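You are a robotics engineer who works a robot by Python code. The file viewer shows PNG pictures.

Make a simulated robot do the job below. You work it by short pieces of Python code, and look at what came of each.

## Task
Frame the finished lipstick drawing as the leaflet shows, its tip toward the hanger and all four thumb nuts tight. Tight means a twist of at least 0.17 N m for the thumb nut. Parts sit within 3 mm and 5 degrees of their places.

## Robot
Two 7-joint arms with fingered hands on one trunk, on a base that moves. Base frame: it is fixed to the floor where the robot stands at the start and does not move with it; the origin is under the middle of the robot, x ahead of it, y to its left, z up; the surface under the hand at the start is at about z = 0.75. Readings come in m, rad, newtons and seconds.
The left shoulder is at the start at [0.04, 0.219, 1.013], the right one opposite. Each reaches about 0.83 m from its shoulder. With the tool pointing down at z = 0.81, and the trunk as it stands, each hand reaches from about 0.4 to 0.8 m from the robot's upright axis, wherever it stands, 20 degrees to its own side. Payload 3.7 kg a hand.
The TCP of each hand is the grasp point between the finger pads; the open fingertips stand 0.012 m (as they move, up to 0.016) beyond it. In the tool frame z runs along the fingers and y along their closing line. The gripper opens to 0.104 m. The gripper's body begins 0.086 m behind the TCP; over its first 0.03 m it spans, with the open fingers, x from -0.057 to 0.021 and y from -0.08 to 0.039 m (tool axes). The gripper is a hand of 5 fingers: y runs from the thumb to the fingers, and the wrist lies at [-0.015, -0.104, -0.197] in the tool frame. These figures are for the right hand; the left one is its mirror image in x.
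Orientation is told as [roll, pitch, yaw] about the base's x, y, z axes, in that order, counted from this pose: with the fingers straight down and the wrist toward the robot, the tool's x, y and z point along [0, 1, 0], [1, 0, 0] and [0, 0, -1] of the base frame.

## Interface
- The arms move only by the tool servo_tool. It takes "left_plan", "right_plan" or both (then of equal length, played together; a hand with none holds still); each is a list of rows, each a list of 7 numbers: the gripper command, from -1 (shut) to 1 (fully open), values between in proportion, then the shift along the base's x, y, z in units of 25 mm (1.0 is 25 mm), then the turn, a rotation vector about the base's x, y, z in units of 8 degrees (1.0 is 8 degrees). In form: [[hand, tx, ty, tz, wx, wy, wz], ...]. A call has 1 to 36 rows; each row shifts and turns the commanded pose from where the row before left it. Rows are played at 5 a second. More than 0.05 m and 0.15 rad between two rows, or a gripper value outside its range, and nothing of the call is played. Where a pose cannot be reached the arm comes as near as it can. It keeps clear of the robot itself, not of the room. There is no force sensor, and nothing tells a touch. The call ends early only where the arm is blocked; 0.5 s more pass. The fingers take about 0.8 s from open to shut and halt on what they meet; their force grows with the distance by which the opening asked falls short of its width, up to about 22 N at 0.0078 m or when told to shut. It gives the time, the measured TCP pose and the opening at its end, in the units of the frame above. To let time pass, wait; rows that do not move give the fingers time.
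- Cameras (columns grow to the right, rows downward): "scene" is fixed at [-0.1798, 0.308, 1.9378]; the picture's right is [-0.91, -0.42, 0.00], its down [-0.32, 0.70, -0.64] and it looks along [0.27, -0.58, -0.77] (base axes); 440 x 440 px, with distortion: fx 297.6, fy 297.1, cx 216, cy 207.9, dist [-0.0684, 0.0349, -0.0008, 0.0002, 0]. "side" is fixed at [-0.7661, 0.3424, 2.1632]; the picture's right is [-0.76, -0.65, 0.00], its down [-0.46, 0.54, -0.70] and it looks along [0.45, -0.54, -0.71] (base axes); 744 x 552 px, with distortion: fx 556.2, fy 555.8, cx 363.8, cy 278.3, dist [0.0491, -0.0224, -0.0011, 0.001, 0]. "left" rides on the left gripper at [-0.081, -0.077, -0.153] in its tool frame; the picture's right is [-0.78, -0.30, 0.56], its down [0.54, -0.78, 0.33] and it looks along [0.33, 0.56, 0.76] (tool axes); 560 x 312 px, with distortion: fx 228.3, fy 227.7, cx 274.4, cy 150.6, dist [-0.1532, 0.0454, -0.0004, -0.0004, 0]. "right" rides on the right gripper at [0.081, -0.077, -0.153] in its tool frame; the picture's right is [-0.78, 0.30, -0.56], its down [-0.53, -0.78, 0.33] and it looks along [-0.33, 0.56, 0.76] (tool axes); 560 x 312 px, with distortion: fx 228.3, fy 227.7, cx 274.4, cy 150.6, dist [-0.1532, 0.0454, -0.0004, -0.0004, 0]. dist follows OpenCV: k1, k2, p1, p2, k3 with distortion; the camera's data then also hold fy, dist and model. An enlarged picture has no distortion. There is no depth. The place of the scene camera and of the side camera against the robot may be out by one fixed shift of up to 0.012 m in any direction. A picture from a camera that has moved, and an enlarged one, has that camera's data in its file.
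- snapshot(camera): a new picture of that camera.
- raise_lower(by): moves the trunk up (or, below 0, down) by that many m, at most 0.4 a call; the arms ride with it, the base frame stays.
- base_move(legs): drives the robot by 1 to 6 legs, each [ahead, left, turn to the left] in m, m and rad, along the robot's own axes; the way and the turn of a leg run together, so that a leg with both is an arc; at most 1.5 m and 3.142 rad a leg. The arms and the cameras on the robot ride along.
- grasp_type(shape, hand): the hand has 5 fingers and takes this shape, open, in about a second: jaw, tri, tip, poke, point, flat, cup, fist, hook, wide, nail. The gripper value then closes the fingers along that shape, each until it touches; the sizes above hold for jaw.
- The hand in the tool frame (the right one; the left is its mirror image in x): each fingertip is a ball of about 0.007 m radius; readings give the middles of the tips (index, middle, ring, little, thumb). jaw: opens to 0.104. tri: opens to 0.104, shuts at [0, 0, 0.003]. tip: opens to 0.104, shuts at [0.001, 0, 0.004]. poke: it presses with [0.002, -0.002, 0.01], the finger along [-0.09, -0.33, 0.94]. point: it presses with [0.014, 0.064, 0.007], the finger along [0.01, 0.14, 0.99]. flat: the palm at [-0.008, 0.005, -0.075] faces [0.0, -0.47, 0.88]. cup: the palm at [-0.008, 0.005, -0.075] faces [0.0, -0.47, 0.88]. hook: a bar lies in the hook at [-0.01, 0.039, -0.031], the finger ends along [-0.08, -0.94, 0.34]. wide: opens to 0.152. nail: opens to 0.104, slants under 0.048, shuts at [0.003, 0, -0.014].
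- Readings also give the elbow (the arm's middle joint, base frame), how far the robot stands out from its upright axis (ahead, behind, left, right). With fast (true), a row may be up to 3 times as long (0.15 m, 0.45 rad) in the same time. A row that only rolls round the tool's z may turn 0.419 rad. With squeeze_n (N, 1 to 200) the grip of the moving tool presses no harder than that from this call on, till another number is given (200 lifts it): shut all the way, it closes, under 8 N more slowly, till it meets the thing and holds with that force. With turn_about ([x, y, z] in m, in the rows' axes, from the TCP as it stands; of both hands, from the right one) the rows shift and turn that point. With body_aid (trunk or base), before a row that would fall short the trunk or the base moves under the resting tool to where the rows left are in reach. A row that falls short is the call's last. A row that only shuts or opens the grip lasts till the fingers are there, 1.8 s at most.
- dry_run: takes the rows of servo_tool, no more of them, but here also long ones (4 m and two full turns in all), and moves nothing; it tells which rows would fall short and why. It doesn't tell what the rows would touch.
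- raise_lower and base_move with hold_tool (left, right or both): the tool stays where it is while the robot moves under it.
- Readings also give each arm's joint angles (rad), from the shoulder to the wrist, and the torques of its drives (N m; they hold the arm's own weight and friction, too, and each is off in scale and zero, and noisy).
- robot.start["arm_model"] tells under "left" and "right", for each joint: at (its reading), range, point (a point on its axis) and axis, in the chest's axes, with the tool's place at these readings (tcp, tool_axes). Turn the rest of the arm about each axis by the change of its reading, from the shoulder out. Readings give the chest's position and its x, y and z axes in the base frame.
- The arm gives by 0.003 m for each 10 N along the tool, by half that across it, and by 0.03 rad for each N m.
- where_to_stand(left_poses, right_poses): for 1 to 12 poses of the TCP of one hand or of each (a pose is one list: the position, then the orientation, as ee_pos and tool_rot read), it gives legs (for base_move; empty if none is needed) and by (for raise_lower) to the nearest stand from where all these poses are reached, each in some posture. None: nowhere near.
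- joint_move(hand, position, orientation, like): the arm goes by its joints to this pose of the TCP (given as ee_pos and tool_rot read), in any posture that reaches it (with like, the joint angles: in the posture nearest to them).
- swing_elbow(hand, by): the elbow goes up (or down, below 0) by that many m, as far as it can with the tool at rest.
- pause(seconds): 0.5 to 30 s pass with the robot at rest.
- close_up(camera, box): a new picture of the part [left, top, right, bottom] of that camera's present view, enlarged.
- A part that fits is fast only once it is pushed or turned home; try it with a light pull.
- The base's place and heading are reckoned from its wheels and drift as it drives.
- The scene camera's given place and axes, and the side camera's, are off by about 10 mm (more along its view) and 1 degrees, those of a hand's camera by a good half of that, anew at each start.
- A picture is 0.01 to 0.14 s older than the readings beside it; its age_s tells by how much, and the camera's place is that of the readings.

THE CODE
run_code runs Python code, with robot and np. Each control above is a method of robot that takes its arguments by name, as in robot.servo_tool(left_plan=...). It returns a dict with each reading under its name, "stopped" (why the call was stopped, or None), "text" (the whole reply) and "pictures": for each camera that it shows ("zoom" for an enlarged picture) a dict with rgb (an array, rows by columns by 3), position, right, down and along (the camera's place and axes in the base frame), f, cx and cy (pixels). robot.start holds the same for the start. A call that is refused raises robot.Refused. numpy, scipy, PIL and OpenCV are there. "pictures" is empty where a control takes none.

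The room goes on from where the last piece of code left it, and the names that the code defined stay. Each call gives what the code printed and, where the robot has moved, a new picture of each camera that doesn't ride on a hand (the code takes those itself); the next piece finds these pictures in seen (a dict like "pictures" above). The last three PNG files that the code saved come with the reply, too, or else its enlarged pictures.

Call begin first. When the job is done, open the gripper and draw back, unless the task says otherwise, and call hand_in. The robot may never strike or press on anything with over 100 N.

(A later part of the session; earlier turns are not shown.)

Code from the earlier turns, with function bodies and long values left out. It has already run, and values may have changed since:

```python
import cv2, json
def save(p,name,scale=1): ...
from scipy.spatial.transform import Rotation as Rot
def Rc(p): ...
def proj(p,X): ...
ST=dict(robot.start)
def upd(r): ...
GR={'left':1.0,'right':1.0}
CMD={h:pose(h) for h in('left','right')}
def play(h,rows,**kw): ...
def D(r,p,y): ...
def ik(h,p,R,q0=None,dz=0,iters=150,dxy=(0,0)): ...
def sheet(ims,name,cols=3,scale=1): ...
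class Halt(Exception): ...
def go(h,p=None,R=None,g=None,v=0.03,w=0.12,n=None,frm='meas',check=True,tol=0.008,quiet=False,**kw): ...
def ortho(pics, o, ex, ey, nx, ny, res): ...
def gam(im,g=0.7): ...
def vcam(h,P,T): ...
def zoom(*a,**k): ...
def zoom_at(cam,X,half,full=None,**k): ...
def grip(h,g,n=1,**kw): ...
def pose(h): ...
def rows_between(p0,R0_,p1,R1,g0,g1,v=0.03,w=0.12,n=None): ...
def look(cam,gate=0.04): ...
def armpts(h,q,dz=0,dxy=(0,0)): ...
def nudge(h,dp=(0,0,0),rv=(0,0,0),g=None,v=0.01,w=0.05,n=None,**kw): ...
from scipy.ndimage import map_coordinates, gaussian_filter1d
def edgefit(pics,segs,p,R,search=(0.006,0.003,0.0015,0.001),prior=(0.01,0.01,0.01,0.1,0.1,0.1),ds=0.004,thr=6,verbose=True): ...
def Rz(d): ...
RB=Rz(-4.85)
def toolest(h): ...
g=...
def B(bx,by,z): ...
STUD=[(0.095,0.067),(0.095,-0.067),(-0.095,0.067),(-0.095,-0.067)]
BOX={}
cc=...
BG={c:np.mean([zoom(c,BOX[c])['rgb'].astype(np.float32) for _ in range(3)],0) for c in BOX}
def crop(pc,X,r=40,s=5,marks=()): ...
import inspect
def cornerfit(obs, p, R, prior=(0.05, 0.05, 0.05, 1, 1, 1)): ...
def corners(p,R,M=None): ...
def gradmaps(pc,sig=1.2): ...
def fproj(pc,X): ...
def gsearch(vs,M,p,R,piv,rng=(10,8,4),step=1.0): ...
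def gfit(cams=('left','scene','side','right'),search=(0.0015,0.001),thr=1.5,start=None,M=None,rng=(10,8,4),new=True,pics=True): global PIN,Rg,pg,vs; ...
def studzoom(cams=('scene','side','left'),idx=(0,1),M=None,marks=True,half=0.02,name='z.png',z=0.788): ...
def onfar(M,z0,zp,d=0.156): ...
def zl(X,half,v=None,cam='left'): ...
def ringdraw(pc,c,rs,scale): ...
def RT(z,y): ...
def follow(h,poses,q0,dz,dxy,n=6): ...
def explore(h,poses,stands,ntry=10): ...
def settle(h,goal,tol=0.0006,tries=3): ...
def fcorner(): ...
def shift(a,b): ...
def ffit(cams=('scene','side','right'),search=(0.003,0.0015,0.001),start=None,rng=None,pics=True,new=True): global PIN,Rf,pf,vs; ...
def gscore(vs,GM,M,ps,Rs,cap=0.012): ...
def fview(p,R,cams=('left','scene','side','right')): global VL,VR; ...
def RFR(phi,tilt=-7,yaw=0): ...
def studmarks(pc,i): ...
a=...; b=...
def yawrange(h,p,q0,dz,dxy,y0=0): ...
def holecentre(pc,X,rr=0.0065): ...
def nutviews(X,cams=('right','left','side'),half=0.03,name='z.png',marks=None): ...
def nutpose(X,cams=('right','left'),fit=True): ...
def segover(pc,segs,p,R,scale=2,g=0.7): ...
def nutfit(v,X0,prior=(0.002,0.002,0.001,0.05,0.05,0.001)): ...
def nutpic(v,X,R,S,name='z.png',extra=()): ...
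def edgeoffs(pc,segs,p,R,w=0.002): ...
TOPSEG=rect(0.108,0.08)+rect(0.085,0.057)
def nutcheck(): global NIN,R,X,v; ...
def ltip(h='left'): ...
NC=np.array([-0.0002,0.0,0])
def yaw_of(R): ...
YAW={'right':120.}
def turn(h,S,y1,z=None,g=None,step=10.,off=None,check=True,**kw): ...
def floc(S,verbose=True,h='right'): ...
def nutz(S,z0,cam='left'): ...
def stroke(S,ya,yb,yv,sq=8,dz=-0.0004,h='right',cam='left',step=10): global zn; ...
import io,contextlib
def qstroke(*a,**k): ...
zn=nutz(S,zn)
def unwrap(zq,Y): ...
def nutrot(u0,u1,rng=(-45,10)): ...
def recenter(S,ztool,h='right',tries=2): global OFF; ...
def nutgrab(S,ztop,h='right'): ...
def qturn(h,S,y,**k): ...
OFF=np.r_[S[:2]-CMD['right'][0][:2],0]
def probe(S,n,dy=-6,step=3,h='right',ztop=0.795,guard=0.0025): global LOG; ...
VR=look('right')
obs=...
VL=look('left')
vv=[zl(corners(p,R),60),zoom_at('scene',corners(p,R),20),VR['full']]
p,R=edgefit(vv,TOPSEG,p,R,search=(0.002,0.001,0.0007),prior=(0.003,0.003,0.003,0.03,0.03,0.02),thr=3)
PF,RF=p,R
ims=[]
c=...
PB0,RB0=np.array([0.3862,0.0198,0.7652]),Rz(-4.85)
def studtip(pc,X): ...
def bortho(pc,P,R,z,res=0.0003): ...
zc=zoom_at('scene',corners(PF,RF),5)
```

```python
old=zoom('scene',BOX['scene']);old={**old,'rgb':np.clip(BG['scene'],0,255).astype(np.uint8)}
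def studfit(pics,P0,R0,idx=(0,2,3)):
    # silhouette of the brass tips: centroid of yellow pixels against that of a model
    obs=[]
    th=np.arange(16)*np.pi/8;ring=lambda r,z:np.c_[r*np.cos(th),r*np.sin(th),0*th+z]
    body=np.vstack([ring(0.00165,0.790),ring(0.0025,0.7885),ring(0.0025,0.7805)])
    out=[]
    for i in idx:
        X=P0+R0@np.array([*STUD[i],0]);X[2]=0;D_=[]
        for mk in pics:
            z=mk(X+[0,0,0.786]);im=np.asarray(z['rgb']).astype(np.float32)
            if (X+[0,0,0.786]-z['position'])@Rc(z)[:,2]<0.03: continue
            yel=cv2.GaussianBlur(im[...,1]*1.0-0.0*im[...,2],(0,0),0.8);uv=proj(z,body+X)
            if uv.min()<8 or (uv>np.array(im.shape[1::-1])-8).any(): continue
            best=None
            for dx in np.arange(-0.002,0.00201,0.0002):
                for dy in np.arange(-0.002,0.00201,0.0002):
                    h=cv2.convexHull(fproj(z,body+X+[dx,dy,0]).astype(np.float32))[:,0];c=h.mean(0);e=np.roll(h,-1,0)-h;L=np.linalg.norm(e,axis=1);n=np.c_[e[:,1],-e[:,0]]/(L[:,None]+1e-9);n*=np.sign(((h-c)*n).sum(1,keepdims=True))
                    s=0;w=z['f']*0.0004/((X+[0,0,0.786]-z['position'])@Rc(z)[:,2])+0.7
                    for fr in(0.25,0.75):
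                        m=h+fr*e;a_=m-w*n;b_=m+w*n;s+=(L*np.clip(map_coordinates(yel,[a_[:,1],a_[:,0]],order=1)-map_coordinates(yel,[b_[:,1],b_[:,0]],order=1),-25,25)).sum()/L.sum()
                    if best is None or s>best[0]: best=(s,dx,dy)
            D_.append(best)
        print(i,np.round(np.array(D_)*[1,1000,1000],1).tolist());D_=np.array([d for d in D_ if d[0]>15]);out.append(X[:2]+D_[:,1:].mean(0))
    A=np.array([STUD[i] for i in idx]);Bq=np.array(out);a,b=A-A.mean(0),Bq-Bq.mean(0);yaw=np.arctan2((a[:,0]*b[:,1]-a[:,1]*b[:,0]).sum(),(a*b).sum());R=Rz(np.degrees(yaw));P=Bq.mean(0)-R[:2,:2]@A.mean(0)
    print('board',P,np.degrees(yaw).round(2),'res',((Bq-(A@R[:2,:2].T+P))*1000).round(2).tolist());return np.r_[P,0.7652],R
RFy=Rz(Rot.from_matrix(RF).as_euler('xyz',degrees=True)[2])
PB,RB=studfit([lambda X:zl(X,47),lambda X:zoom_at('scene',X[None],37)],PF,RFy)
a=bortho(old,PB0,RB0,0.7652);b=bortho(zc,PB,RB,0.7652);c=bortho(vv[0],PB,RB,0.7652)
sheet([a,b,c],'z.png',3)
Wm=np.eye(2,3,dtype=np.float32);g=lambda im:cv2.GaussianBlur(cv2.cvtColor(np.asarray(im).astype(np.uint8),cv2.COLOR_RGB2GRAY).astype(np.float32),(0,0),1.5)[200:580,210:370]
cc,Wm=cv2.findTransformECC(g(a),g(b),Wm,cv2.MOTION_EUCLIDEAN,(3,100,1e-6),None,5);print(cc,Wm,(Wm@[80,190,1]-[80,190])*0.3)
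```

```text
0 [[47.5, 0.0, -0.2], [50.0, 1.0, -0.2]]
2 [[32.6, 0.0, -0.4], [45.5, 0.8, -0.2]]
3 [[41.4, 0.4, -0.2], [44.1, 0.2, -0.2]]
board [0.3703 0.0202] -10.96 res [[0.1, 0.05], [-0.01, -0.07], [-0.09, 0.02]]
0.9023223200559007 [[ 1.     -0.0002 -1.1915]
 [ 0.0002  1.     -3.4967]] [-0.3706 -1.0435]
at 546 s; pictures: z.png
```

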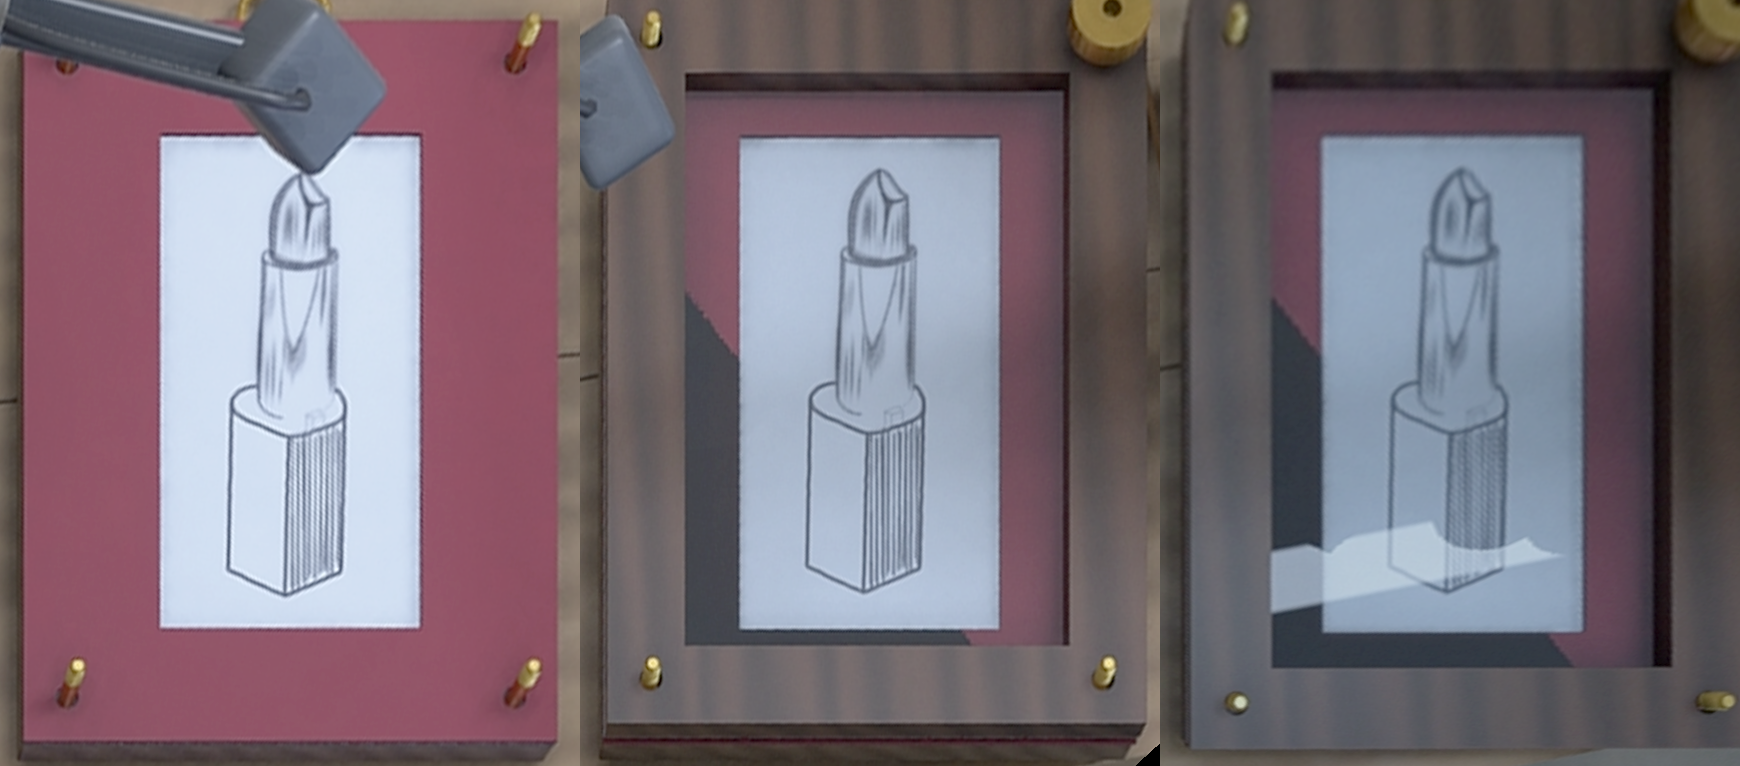

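```python
pl,Rl=np.array([0.36,0.20,0.83]),Rz(-75)@D(0,-35,0)
c=vcam('left',pl,Rl);print(c['position'],proj(c,corners(PF,RF)).round(),pl+Rl@np.array([0.015,-0.104,-0.197]))
q,e=ik('left',pl,Rl);print(e,q,armpts('left',q))
pl,Rl=np.array([0.30,0.16,0.80]),Rz(-35)@D(0,-35,0)
c=vcam('left',pl,Rl);print(c['position'],proj(c,corners(PF,RF)).round(),pl+Rl@np.array([0.015,-0.104,-0.197]))
q,e=ik('left',pl,Rl);print(e,q,armpts('left',q))
ims=[]
for X in [B(0.074,-0.039,0.766),B(-0.074,-0.039,0.766),B(-0.074,0.039,0.766),B(0.0,0.04,0.766)]:
    z=zl(X,47);ims.append(gam(z['rgb'],0.7))
sheet(ims,'z.png',2,1.3)
```

```text
[0.2431 0.3313 0.9117] [[258. 181.]
 [293. 126.]
 [388. 139.]
 [393.  76.]] [0.3232 0.3953 0.9317]
0.00010501963352837786 [ 0.2462  0.8989 -0.2326  1.7729  2.0533 -1.1129 -1.1874] (array([0.0411, 0.4662, 0.8898]), array([0.323 , 0.3959, 0.9316]))
[0.126  0.1855 0.8817] [[274. 138.]
 [339.  79.]
 [335. 172.]
 [451.  58.]] [0.1463 0.286  0.9017]
1.7864406607322248e-05 [-0.3689  0.9807 -0.2244  2.4126  0.3252 -0.3871  0.4387] (array([-0.0737,  0.4811,  0.9049]), array([0.1459, 0.2863, 0.9016]))
at 546 s; pictures: z.png
```

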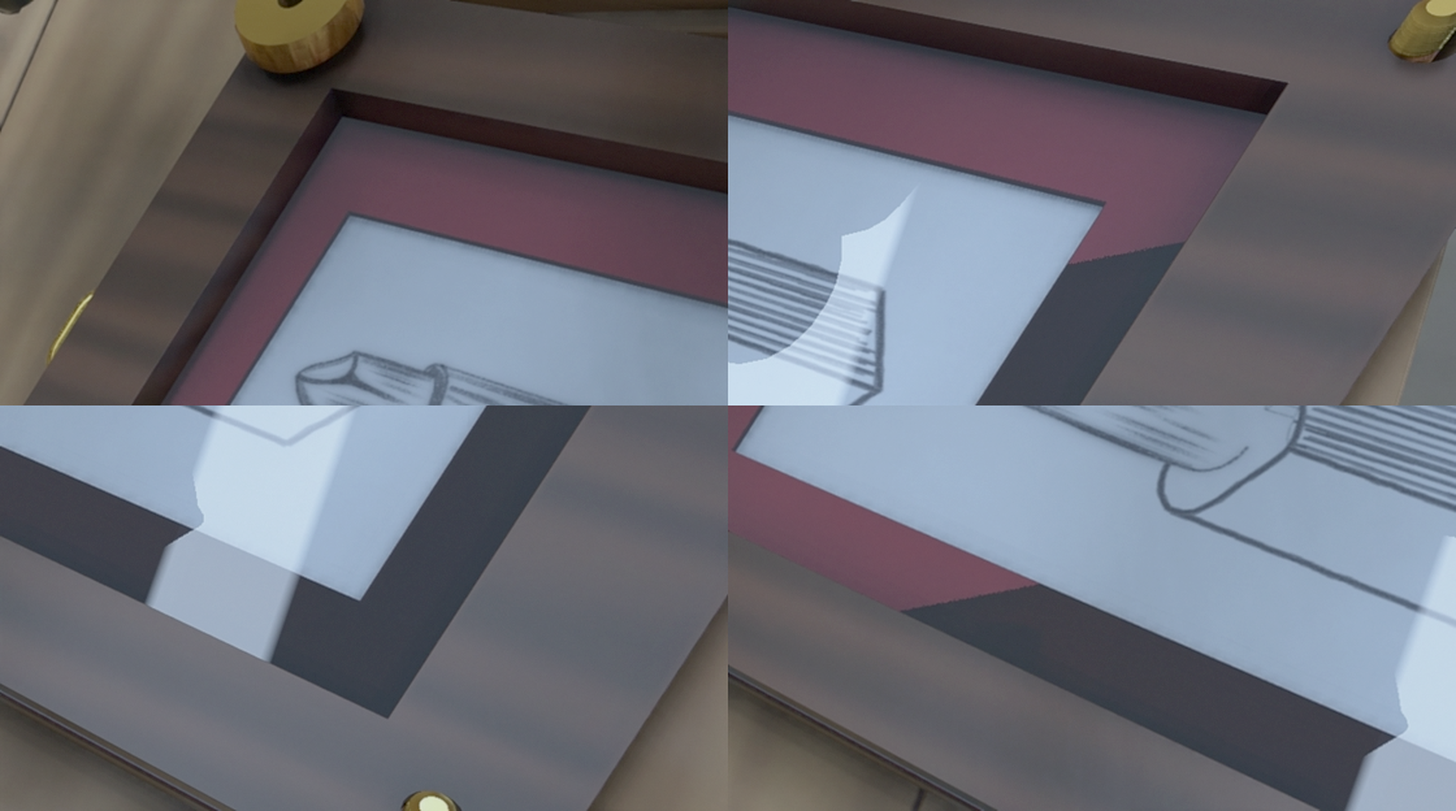

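```python
S=B(*STUD[1],0.790);print(S)
def safeopen(h='right',g=-0.33):
    dz=pose(h)[0][2]-CMD[h][0][2]-OFF[2]
    if dz>0.004:
        nudge(h,(0,0,dz+0.004),v=0.005,quiet=True,tol=0.03);print('  lifted first',round(dz*1000,1))
    grip(h,g)
def turn(h,S,y1,z=None,g=None,step=10.,off=None,check=True,**kw):
    off=OFF if off is None else off
    p,R=CMD[h];y0=YAW[h];z0=p[2];z1=z0 if z is None else z;n=max(1,int(np.ceil(abs(y1-y0)/step)));rows=[];gg=GR[h] if g is None else g
    for i in range(1,n+1):
        R1=D(0,0,y0+(y1-y0)*i/n);p1=np.r_[(S-off)[:2],z0+(z1-z0)*i/n]-R1@NC
        rows+=rows_between(p,R,p1,R1,gg,gg,n=1);p,R=p1,R1
    if check and n>2:
        t=robot.dry_run(**{h+'_plan':rows})['text']
        if not t.startswith('every row'): raise Halt(t)
    r=play(h,rows,**kw);CMD[h]=(p,R);YAW[h]=y1;GR[h]=gg;pm,Rm=pose(h)
    print(h,'yaw',round(y1),'err',((pm-p-off)*1000).round(1),'open',ST[h+'_opening'],'tips',(np.array(ST[h+'_fingertips'])[[0,1,4]]*1000).round(1).tolist(),'tq',ST[h+'_joint torques'][0],ST[h+'_joint torques'][4:])
    if r.get('stopped'): CMD[h]=pose(h);YAW[h]=yaw_of(CMD[h][1]);raise Halt(r['text'][:400])
    return (pm-p-off)[2]
go('left',(0.40,0.11,0.84),D(0,0,-45))
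go('right',S+[0,0,0.025],D(0,0,35),v=0.015);YAW['right']=35.
recenter(S,0.806,tries=2);recenter(S,0.7937,tries=3)
def lshot(): return gam(zoom_at('left',(S+[0,0,0.012])[None],47)['rgb'],0.55)
ims=[lshot()]
grip('right',-1,squeeze_n=12)
for i in range(7):
    ims.append(lshot())
    r=upd(robot.pause(seconds=0.6));z=pose('right')[0][2];print(ST['time_s'],round(z,4),(np.array(ST['right_fingertips'])[[0,1,4]]*1000).round(1).tolist(),ST['right_joint torques'][0])
    if z>0.7965: break
ims.append(lshot())
safeopen()
sheet(ims,'z.png',3)
```

```text
[ 0.4508 -0.0636  0.79  ]
left at [0.3989 0.1113 0.8403] err mm [-1.1  1.3  0.3] deg [0.   0.   0.28] open 0.0 elbow [0.1744, 0.4078, 0.9154]
right at [ 0.4483 -0.0639  0.8139] err mm [-2.5 -0.3 -1.1] deg [ 0.11 -0.06 -0.02] open 0.0345 elbow [0.2424, -0.3977, 1.0601]
  recenter last err [-0.6 -0.3  0.1] off [-1.6  0.4  0.4]
  recenter last err [ 0.3  0.5 -0.1] off [-1.1 -0.8  0.8]
right open 0.0159 [[0.0091, 0.0144, 0.0046], [-0.0084, 0.015, 0.0044], [-0.0253, -0.0065, -0.0598], [-0.0357, -0.0083, -0.0663], [-0.0006, -0.0161, 0.0027]]
553.4 0.7937 [[9.1, 14.4, 4.6], [-8.4, 15.0, 4.4], [-0.6, -16.1, 2.7]] 12.95
554.0 0.7937 [[9.1, 14.4, 4.6], [-8.4, 15.0, 4.4], [-0.6, -16.1, 2.7]] 12.98
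554.6 0.7937 [[9.1, 14.4, 4.6], [-8.4, 15.0, 4.4], [-0.6, -16.1, 2.7]] 13.15
555.2 0.7937 [[9.1, 14.4, 4.6], [-8.4, 15.0, 4.4], [-0.6, -16.1, 2.7]] 12.82
555.8 0.7937 [[9.1, 14.4, 4.6], [-8.4, 15.0, 4.4], [-0.6, -16.1, 2.7]] 13.03
556.4 0.7937 [[9.1, 14.4, 4.6], [-8.4, 15.0, 4.4], [-0.6, -16.1, 2.7]] 12.94
557.0 0.7937 [[9.1, 14.4, 4.6], [-9.3, 14.0, 3.3], [-0.2, -16.8, 2.7]] 12.93
right open 0.0377 [[0.0077, 0.0283, 0.0041], [-0.0083, 0.0248, 0.0043], [-0.0255, -0.0073, -0.0559], [-0.0364, -0.0086, -0.0626], [0.0004, -0.026, 0.003]]
at 558 s; pictures: scene, side, z.png
```

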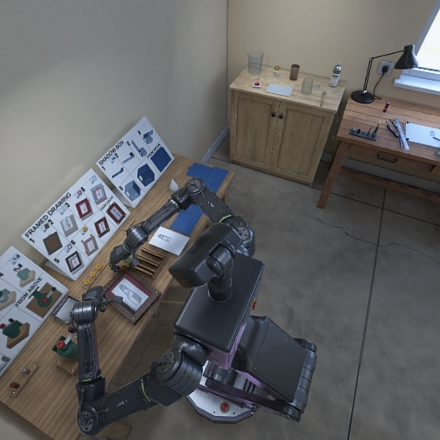

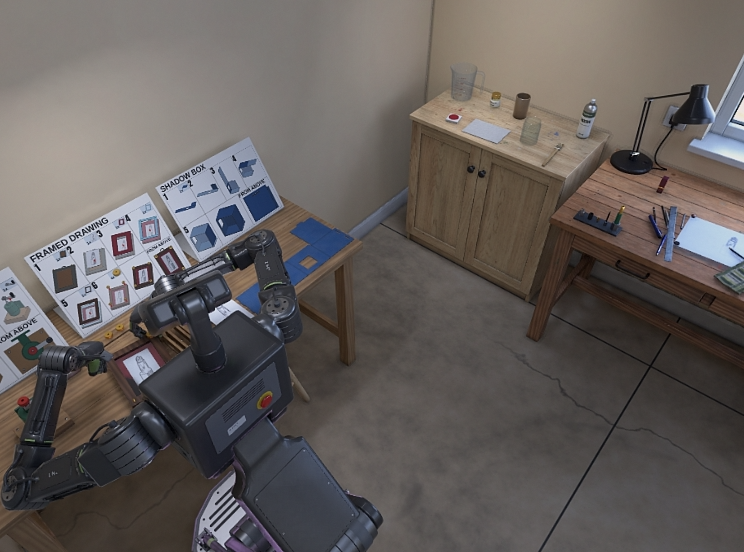

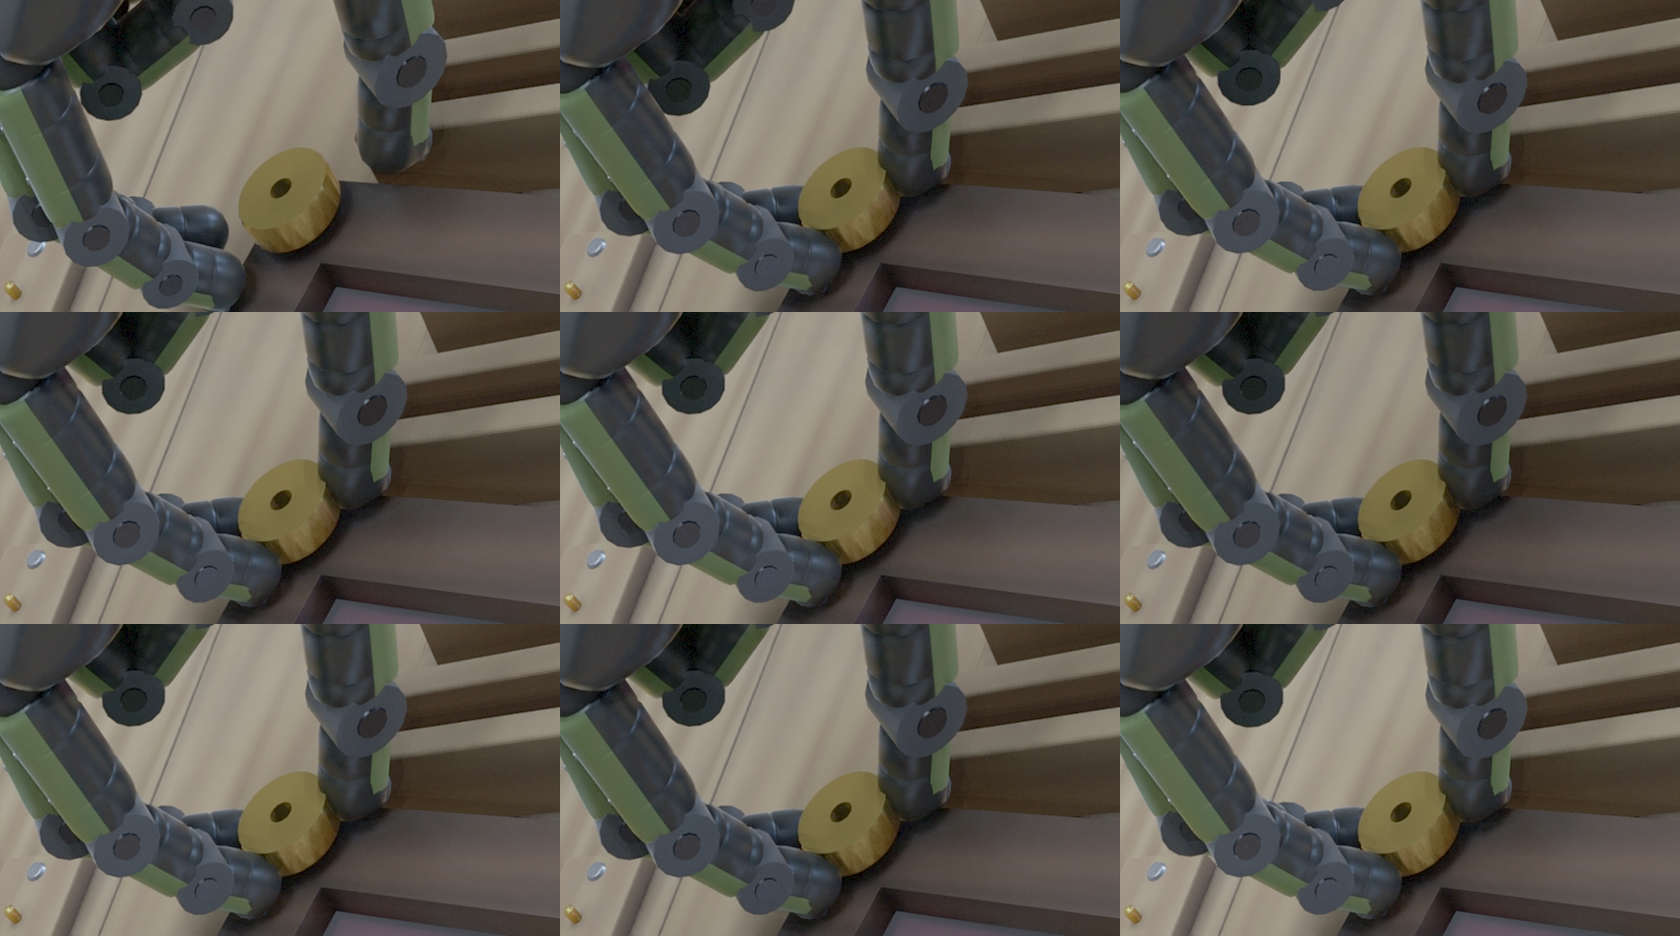

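```python
def probe(S,n,dy=-4,step=4,h='right',ztop=0.795,guard=0.0015,film=True):
    global FILM
    FILM=[lshot()] if film else []
    w,Xq,u0=nutgrab(S,ztop,h);z0=w['tool'][0][2];tot=0
    def rep(w,Xq,d):
        P,T=w['tool'];print('yaw %.0f'%YAW[h],'nut',d,'sum %.1f'%tot,'in tool',(T.T@(Xq-P)*1000).round(1),'z %.4f'%P[2],'tips',(np.array(ST[h+'_fingertips'])[[0,1,4]]*1000).round(1).tolist(),'tq',ST[h+'_joint torques'][0],ST[h+'_joint torques'][4:],'yaw vs frame %.1f'%(yaw_of(T)-YAW[h]))
    rep(w,Xq,None)
    for i in range(n):
        with contextlib.redirect_stdout(io.StringIO()): dz=turn(h,S,YAW[h]+dy,step=step)
        if film: FILM.append(lshot())
        if dz>0.004: print('climbed',dz);break
        w,Xq,u1=nutgrab(S,Xq[2],h);d=nutrot(u0,u1,(dy-9,8));tot+=d[0];u0=u1;rep(w,Xq,(float(d[0]),round(float(d[1]),2)))
        if w['tool'][0][2]-z0>guard: print('rising');break
    return w
turn('right',S,50);recenter(S,0.7937,tries=3)
grip('right',-1,squeeze_n=12)
w=probe(S,10)
safeopen()
sheet(FILM[-9:],'z.png',3)
```

```text
right yaw 50 err [-0.4 -1.4 -0.8] open 0.0348 tips [[9.5, 23.1, 3.6], [-8.3, 24.8, 4.3], [-0.7, -23.7, 2.7]] tq 14.1 [-0.17, 0.26, -0.2]
  recenter last err [0.1 0.2 0.1] off [-1.3 -0.2  0.8]
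right open 0.0135 [[0.0088, 0.0153, 0.0038], [-0.0086, 0.0172, 0.0053], [-0.0251, -0.0062, -0.0597], [-0.0366, -0.0065, -0.0662], [-0.0003, -0.0158, 0.0027]]
yaw 50 nut None sum 0.0 in tool [ 1.4  0.4 -1.4] z 0.7939 tips [[8.8, 15.3, 3.8], [-8.6, 17.2, 5.3], [-0.3, -15.8, 2.7]] tq 13.57 [0.4, 0.33, -0.08] yaw vs frame -0.1
yaw 46 nut (-13.0, 0.0) sum -13.0 in tool [ 0.9  0.2 -2. ] z 0.7935 tips [[8.8, 15.3, 3.8], [-8.6, 17.2, 5.3], [-0.9, -16.5, 3.5]] tq 12.69 [0.48, 0.32, -0.07] yaw vs frame 0.3
yaw 42 nut (1.0, 0.51) sum -12.0 in tool [ 0.5  1.  -2. ] z 0.7937 tips [[8.0, 12.6, 3.8], [-8.9, 14.8, 5.5], [-0.5, -11.8, 2.7]] tq 13.74 [0.39, 0.39, -0.1] yaw vs frame 0.6
yaw 38 nut (-3.0, 0.85) sum -15.0 in tool [ 0.3  0.7 -2. ] z 0.7938 tips [[8.0, 12.6, 3.8], [-8.9, 14.8, 5.5], [-0.5, -11.8, 2.7]] tq 13.52 [0.29, 0.44, -0.18] yaw vs frame 0.0
yaw 34 nut (-3.5, 0.87) sum -18.5 in tool [ 0.5  0.5 -2.2] z 0.7937 tips [[8.0, 12.6, 3.8], [-9.0, 14.8, 4.1], [-0.5, -11.8, 2.7]] tq 13.0 [-0.03, 0.12, -0.09] yaw vs frame 0.6
yaw 30 nut (-3.5, 0.89) sum -22.0 in tool [ 0.3  0.5 -2.1] z 0.7940 tips [[8.2, 11.9, 4.0], [-9.0, 14.8, 4.1], [-1.2, -12.8, 2.8]] tq 12.66 [-0.05, 0.28, -0.08] yaw vs frame 0.6
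yaw 26 nut (-4.5, 0.83) sum -26.5 in tool [ 0.6  0.4 -2.3] z 0.7938 tips [[8.2, 11.9, 4.0], [-9.0, 14.8, 4.1], [-0.7, -12.1, 3.1]] tq 13.02 [0.0, 0.29, -0.08] yaw vs frame 0.4
yaw 22 nut (-3.75, 0.97) sum -30.2 in tool [ 0.8  0.4 -2.4] z 0.7937 tips [[8.6, 12.5, 3.0], [-9.0, 14.8, 4.1], [-0.7, -12.1, 3.1]] tq 13.88 [-0.27, 0.35, -0.15] yaw vs frame 0.4
yaw 18 nut (-3.75, 0.83) sum -34.0 in tool [ 0.9  0.9 -2.6] z 0.7936 tips [[9.2, 12.2, 3.6], [-8.7, 13.3, 3.9], [0.1, -12.2, 3.0]] tq 14.25 [-0.36, -0.07, -0.27] yaw vs frame 0.3
yaw 14 nut (-1.75, 0.93) sum -35.8 in tool [ 0.8  0.7 -2.3] z 0.7937 tips [[8.8, 12.0, 4.1], [-8.7, 13.3, 3.9], [-0.2, -11.6, 2.5]] tq 13.86 [-0.57, -0.08, -0.15] yaw vs frame 0.4
yaw 10 nut (-4.0, 0.94) sum -39.8 in tool [ 0.8  1.1 -2.6] z 0.7934 tips [[9.4, 12.1, 2.5], [-8.7, 11.3, 4.3], [0.2, -11.1, 2.5]] tq 14.49 [-0.75, -0.03, -0.12] yaw vs frame 0.5
right open 0.0353 [[0.0093, 0.0242, 0.0042], [-0.009, 0.025, 0.0033], [-0.0249, -0.0078, -0.0561], [-0.0362, -0.0091, -0.062], [-0.0005, -0.0258, 0.0029]]
at 569 s; pictures: scene, side, z.png
```

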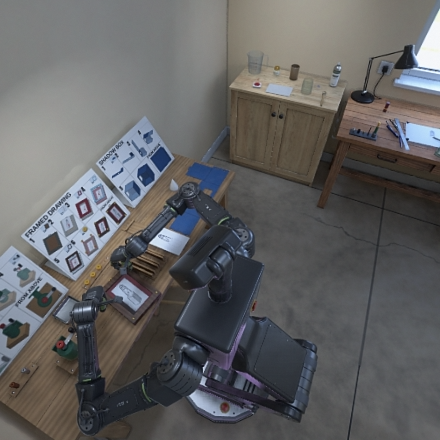

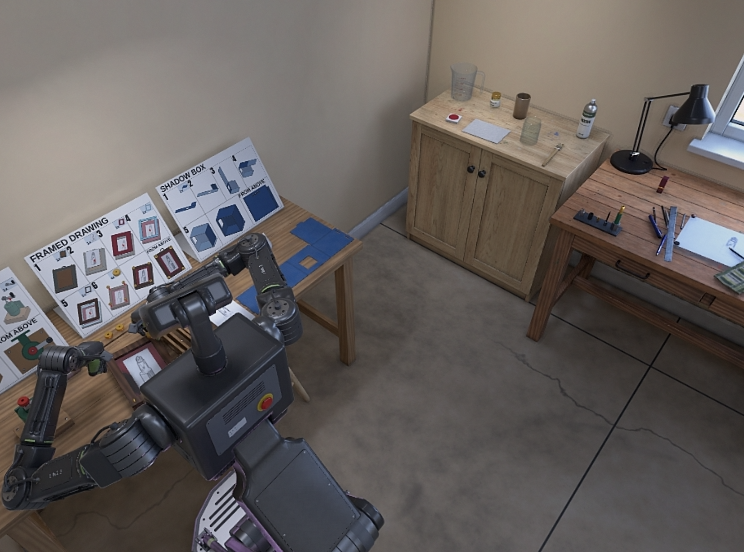

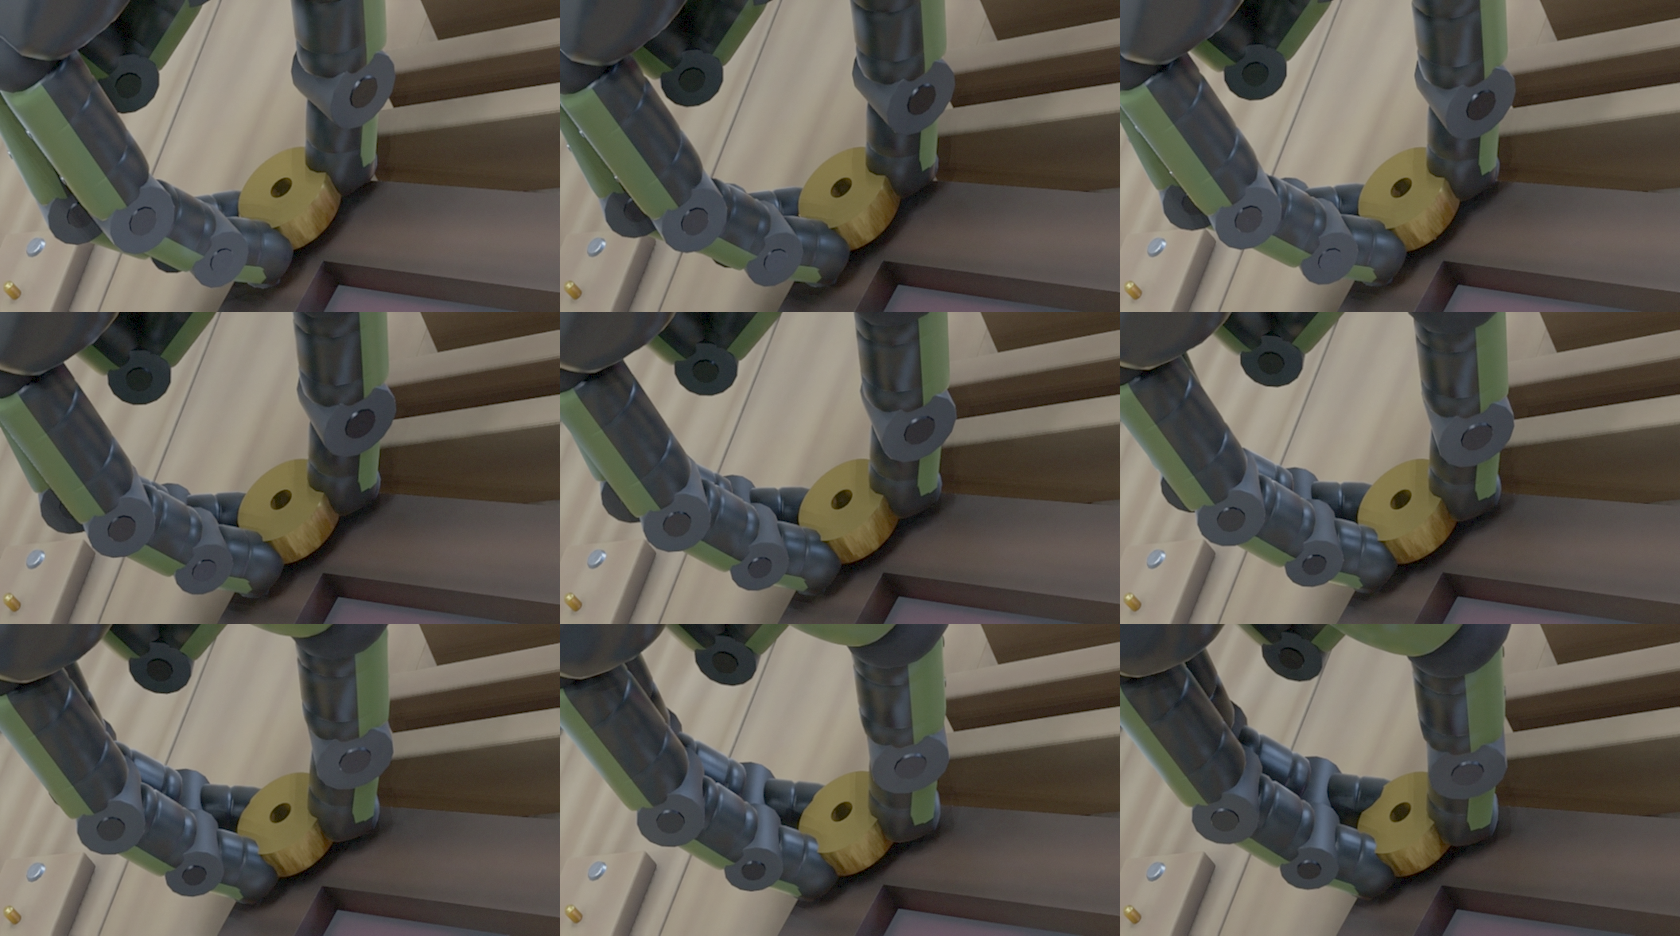

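```python
def refit_board(cams=('left','scene'),idx=(0,2,3),start=None,search=(0.004,0.002,0.001,0.0007)):
    global PF,RF,PB,RB,VL,vv
    p,R=(PF,RF) if start is None else start
    vv=[]
    if 'left' in cams: VL=look('left');vv.append(zl(corners(p,R),60))
    vv.append(zoom_at('scene',corners(p,R),20));vv.append(zoom_at('side',corners(p,R),20))
    p=p.copy();p[2]=0.7803;R=Rz(Rot.from_matrix(R).as_euler('xyz',degrees=True)[2])
    PF,RF=edgefit(vv,TOPSEG,p,R,search=search,prior=(0.005,0.005,0.0002,0.001,0.001,0.05),thr=3)
    if idx: PB,RB=studfit([lambda X:zl(X,47),lambda X:zoom_at('scene',X[None],37)][('left' not in cams):],PF,RF,idx)
turn('right',S,30);recenter(S,0.7942,tries=2)
grip('right',-0.70,squeeze_n=200)
nudge('right',(0.024,0.007,0),v=0.003)
print(ST['right_fingertips'])
safeopen()
P,T=toolest('right');print(P)
zc=zoom_at('scene',corners(PF,RF),30);save({'rgb':segover(zc,TOPSEG,PB0+[0,0,0.015],RB0)},'a.png')
```

```text
right yaw 30 err [-0.2 -0.3 -1.1] open 0.0347 tips [[9.3, 24.2, 4.2], [-9.0, 25.0, 3.3], [0.3, -25.0, 3.1]] tq 14.11 [-0.41, 0.31, -0.13]
  recenter last err [-0.1 -0.6  1. ] off [-2.1  1.2 -0.6]
right open 0.0175 [[0.0094, 0.015, 0.0044], [-0.008, 0.0164, 0.0039], [-0.0252, -0.0055, -0.0634], [-0.0361, -0.0071, -0.0694], [-0.0004, -0.0169, 0.0026]]
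right at [ 0.4739 -0.0584  0.7925] err mm [-2.9 -0.7 -2.3] deg [-0.1  -0.06  0.05] open 0.0168 elbow [0.2525, -0.3759, 1.0492]
[[0.0091, 0.0146, 0.004], [-0.0086, 0.0148, 0.0031], [-0.0245, -0.0044, -0.0653], [-0.0359, -0.0056, -0.0699], [-0.0001, -0.0182, 0.0034]]
right open 0.0365 [[0.0088, 0.0249, 0.0042], [-0.0097, 0.024, 0.0037], [-0.0245, -0.0085, -0.057], [-0.0362, -0.0075, -0.0632], [-0.0003, -0.0246, 0.0033]]
[ 0.4751 -0.0587  0.7933]
at 578 s; pictures: scene, side, a.png
```

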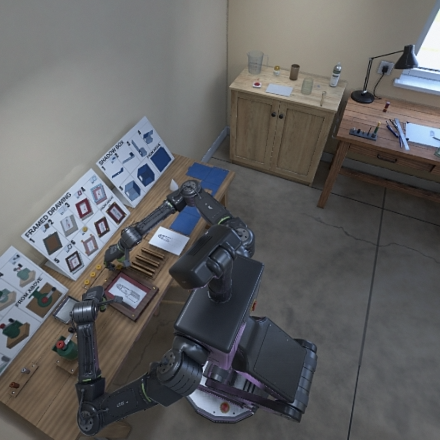

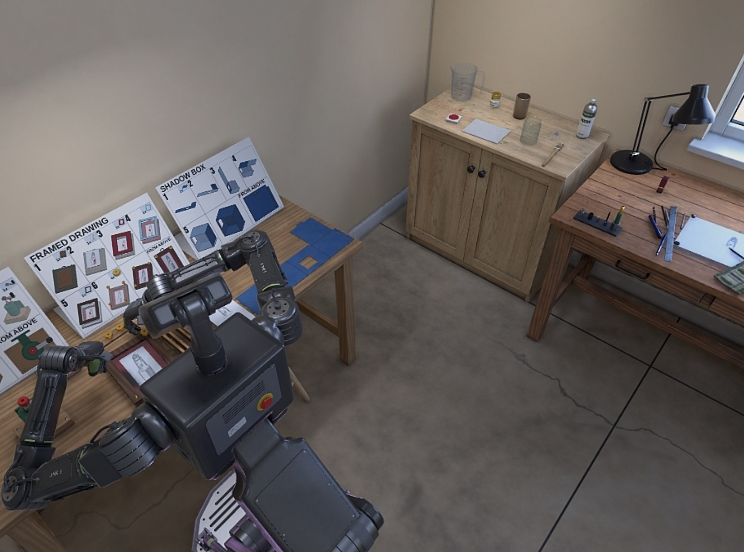

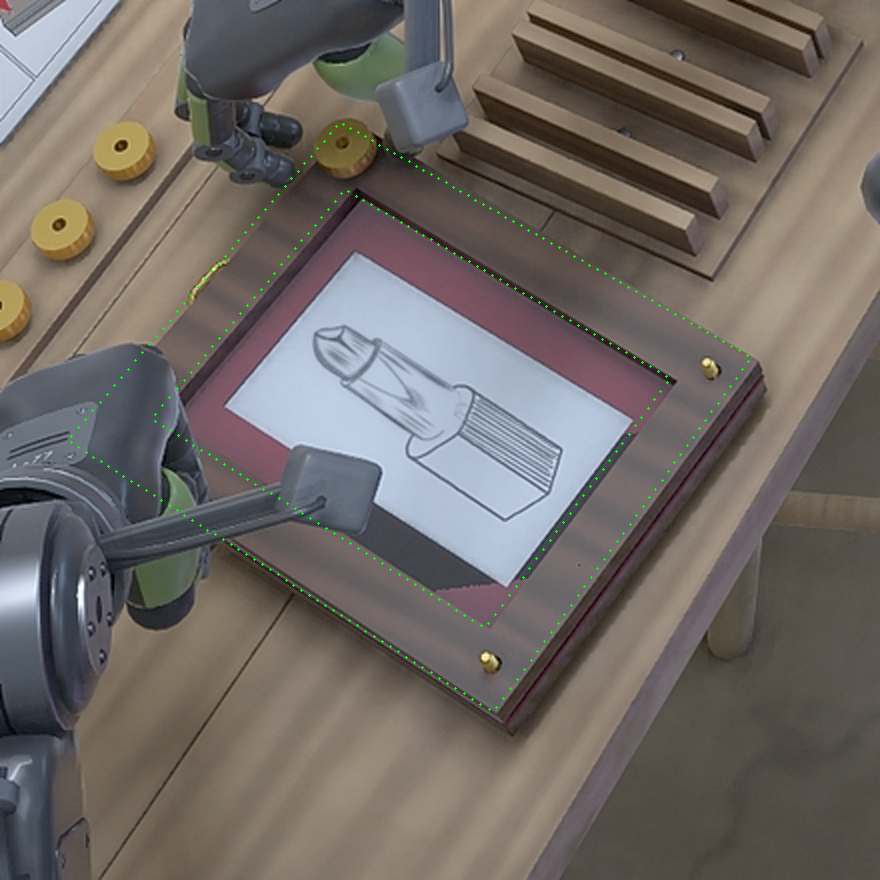

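```python
go('left',(0.42,0.15,0.89),D(0,0,-42))
refit_board(start=(PB0+[-0.002,0,0.015],RB0))
S=B(*STUD[1],0.790)
def steady(h,pt,R,force_mm=3.5):
    tip=np.array([-0.002 if h=='left' else 0.002,0.0,0.003])
    go(h,np.r_[pt[:2],0.7880+0.012]-R@tip,R,v=0.02,quiet=True)
    P,T=toolest(h);e=np.r_[pt[:2],0.7880+0.003]-(P+T@tip);nudge(h,e,quiet=True,v=0.004)
    P,T=toolest(h);e=np.r_[pt[:2],0.7880]-(P+T@tip);tq=ST[h+'_joint torques'][0];nudge(h,(0,0,e[2]-force_mm/1000),quiet=True,v=0.003)
    print(' steady tip',ltip(h)[0],'shoulder',tq,'->',ST[h+'_joint torques'][0],'elbow',ST[h+'_elbow'])
def unsteady(h,dz=0.04): nudge(h,(0,0,0.012),v=0.005,quiet=True,tol=0.02);nudge(h,(0,0,dz-0.012),v=0.02,quiet=True,tol=0.02)
steady('left',B(-0.04,0.066,0),D(0,0,-50))
def stroke(S,ya,yb,yv,g=-0.70,ztool=0.7942,h='right',cam='left',step=10):
    global zn
    with contextlib.redirect_stdout(io.StringIO()):
        turn(h,S,ya,step=15);recenter(S,ztool,h);grip(h,g)
    turn(h,S,yb,step=step)
    with contextlib.redirect_stdout(io.StringIO()):
        safeopen(h);turn(h,S,yv,step=15)
    zn=nutz(S,zn,cam)
recenter(S,0.7942);turn('right',S,20);zn=nutz(S,0.794)
stroke(S,120,40,20)
```

```text
left at [0.4193 0.1504 0.8886] err mm [-0.7  0.4 -1.4] deg [ 0.22  0.42 -0.08] open 0.0 elbow [0.1876, 0.4176, 0.937]
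pnp inl 223 / 279 corr [-1.3  0.5 -0.   0.3 -1.9  1.7] sd [0.17 0.3  0.37 0.42 0.75 0.64]
 tool by vision [0.4178 0.1499 0.8892] [ -0.05   0.39 -42.03]  read [0.4193 0.1504 0.8886]
fit [0.3833 0.0183 0.7808] rpy [ 0.02  0.19 -5.55] inl 614 / 811 sd [0.03 0.03 0.06 0.66 0.46 0.4 ]
0 [[48.7, 0.2, 0.2], [49.7, 1.4, 0.2]]
2 [[32.2, -0.2, -0.4], [44.6, 0.8, -0.2]]
3 [[43.2, 0.4, -0.4], [45.1, 0.4, -0.2]]
board [0.3839 0.0182] -5.46 res [[0.35, 0.13], [-0.12, -0.07], [-0.23, -0.05]]
 steady tip [0.3527 0.0844 0.7894] shoulder 11.88 -> 8.85 elbow [0.1491, 0.4101, 0.8822]
  recenter last err [-0.3  0.1  0.1] off [-1.4  0.1 -0.7]
right yaw 20 err [ 0.4 -1.7 -2.8] open 0.0364 tips [[8.0, 25.5, 3.5], [-9.7, 24.0, 3.7], [-0.3, -24.6, 3.3]] tq 15.62 [-0.28, 0.18, -0.19]
  nut top above stud tip mm 4.12 lateral [0.46 0.68]
right yaw 40 err [ 0.1 -3.4 -0.2] open 0.0166 tips [[9.4, 16.9, 4.3], [-8.9, 15.2, 3.9], [0.2, -16.9, 2.9]] tq 13.71 [0.04, 0.04, -0.24]
  nut top above stud tip mm 4.15 lateral [0.51 0.75]
at 609 s; pictures: scene, side, 2593_zoom.png, 2594_zoom.png, 2595_zoom.png
```

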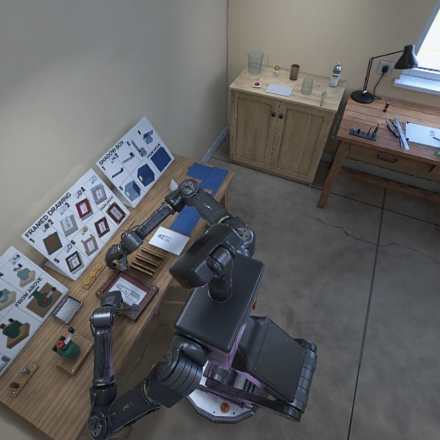

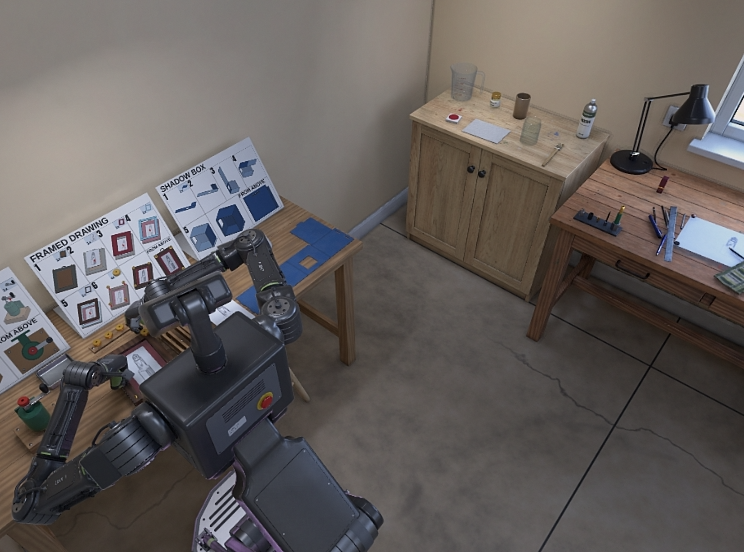

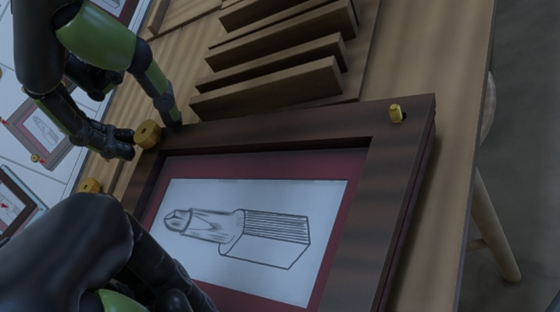

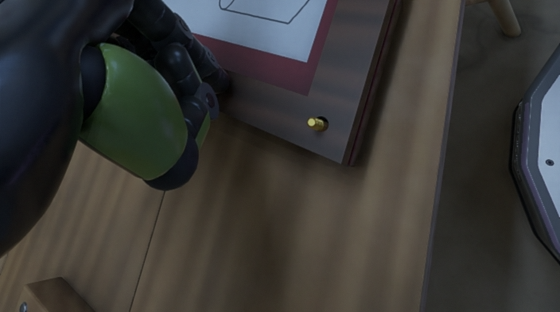

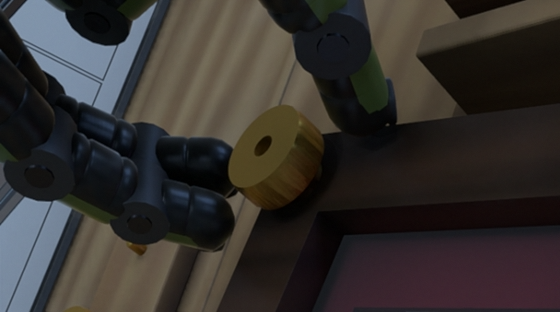

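```python
turn('right',S,55);recenter(S,0.7942)
grip('right',-0.70)
w=probe(S,6,dy=-8,step=4,film=False)
safeopen()
save({'rgb':gam(w['zz'][3]['rgb'],0.7)},'b.png',2)
```

```text
right yaw 55 err [ 0.1 -2.7 -0.7] open 0.0333 tips [[8.0, 25.5, 4.2], [-9.2, 23.7, 3.9], [0.5, -25.6, 3.6]] tq 15.58 [0.08, 0.77, -0.18]
  recenter last err [ 0.3 -0.  -0.1] off [-1.5  0.9  0.1]
right open 0.0181 [[0.0087, 0.0101, 0.0032], [-0.0096, 0.0126, 0.0019], [-0.0237, -0.0071, -0.0583], [-0.0376, -0.0082, -0.0651], [0.0005, -0.0098, 0.0012]]
yaw 55 nut None sum 0.0 in tool [ 0.6 -2.3  5.4] z 0.8004 tips [[8.7, 10.1, 3.2], [-9.6, 12.6, 1.9], [0.5, -9.8, 1.2]] tq 8.84 [-0.41, -0.21, -0.39] yaw vs frame -0.3
yaw 47 nut (-17.0, 0.0) sum -17.0 in tool [ 0.3  0.9 -0.2] z 0.7952 tips [[9.2, 16.3, 4.7], [-8.6, 16.5, 3.9], [0.2, -17.0, 3.4]] tq 13.34 [0.34, 0.17, -0.14] yaw vs frame -0.1
yaw 39 nut (1.0, 0.32) sum -16.0 in tool [ 0.3  0.6 -0.3] z 0.7953 tips [[9.2, 16.3, 4.7], [-8.6, 16.5, 3.9], [0.2, -17.0, 3.4]] tq 13.81 [-0.06, 0.11, -0.18] yaw vs frame -0.2
yaw 31 nut (-2.25, 0.7) sum -18.2 in tool [ 1.5  0.1 -0.8] z 0.7951 tips [[9.0, 16.6, 3.9], [-8.6, 16.5, 3.9], [-0.6, -17.9, 2.7]] tq 13.56 [0.11, 0.22, -0.21] yaw vs frame 0.1
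yaw 23 nut (-9.5, 0.54) sum -27.8 in tool [ 1.7  0.4 -1.3] z 0.7947 tips [[9.2, 15.3, 4.2], [-8.6, 16.5, 3.9], [-0.6, -17.9, 2.7]] tq 13.44 [0.23, 0.32, -0.16] yaw vs frame 0.1
yaw 15 nut (1.25, 0.47) sum -26.5 in tool [ 1.5  0.3 -1.8] z 0.7942 tips [[8.7, 15.0, 4.1], [-8.7, 15.7, 4.3], [-0.1, -16.5, 3.0]] tq 15.73 [-0.29, 0.17, -0.21] yaw vs frame -0.2
yaw 7 nut (0.25, 0.49) sum -26.2 in tool [ 1.5 -0.1 -1.8] z 0.7942 tips [[8.7, 15.0, 4.1], [-8.7, 15.7, 4.3], [-0.7, -16.1, 3.1]] tq 15.74 [-0.5, -0.07, -0.23] yaw vs frame 0.3
right open 0.0355 [[0.0088, 0.0241, 0.0045], [-0.0079, 0.0248, 0.0045], [-0.0249, -0.0073, -0.0547], [-0.0379, -0.0091, -0.062], [0.0015, -0.0257, 0.0029]]
at 637 s; pictures: scene, side, b.png
```

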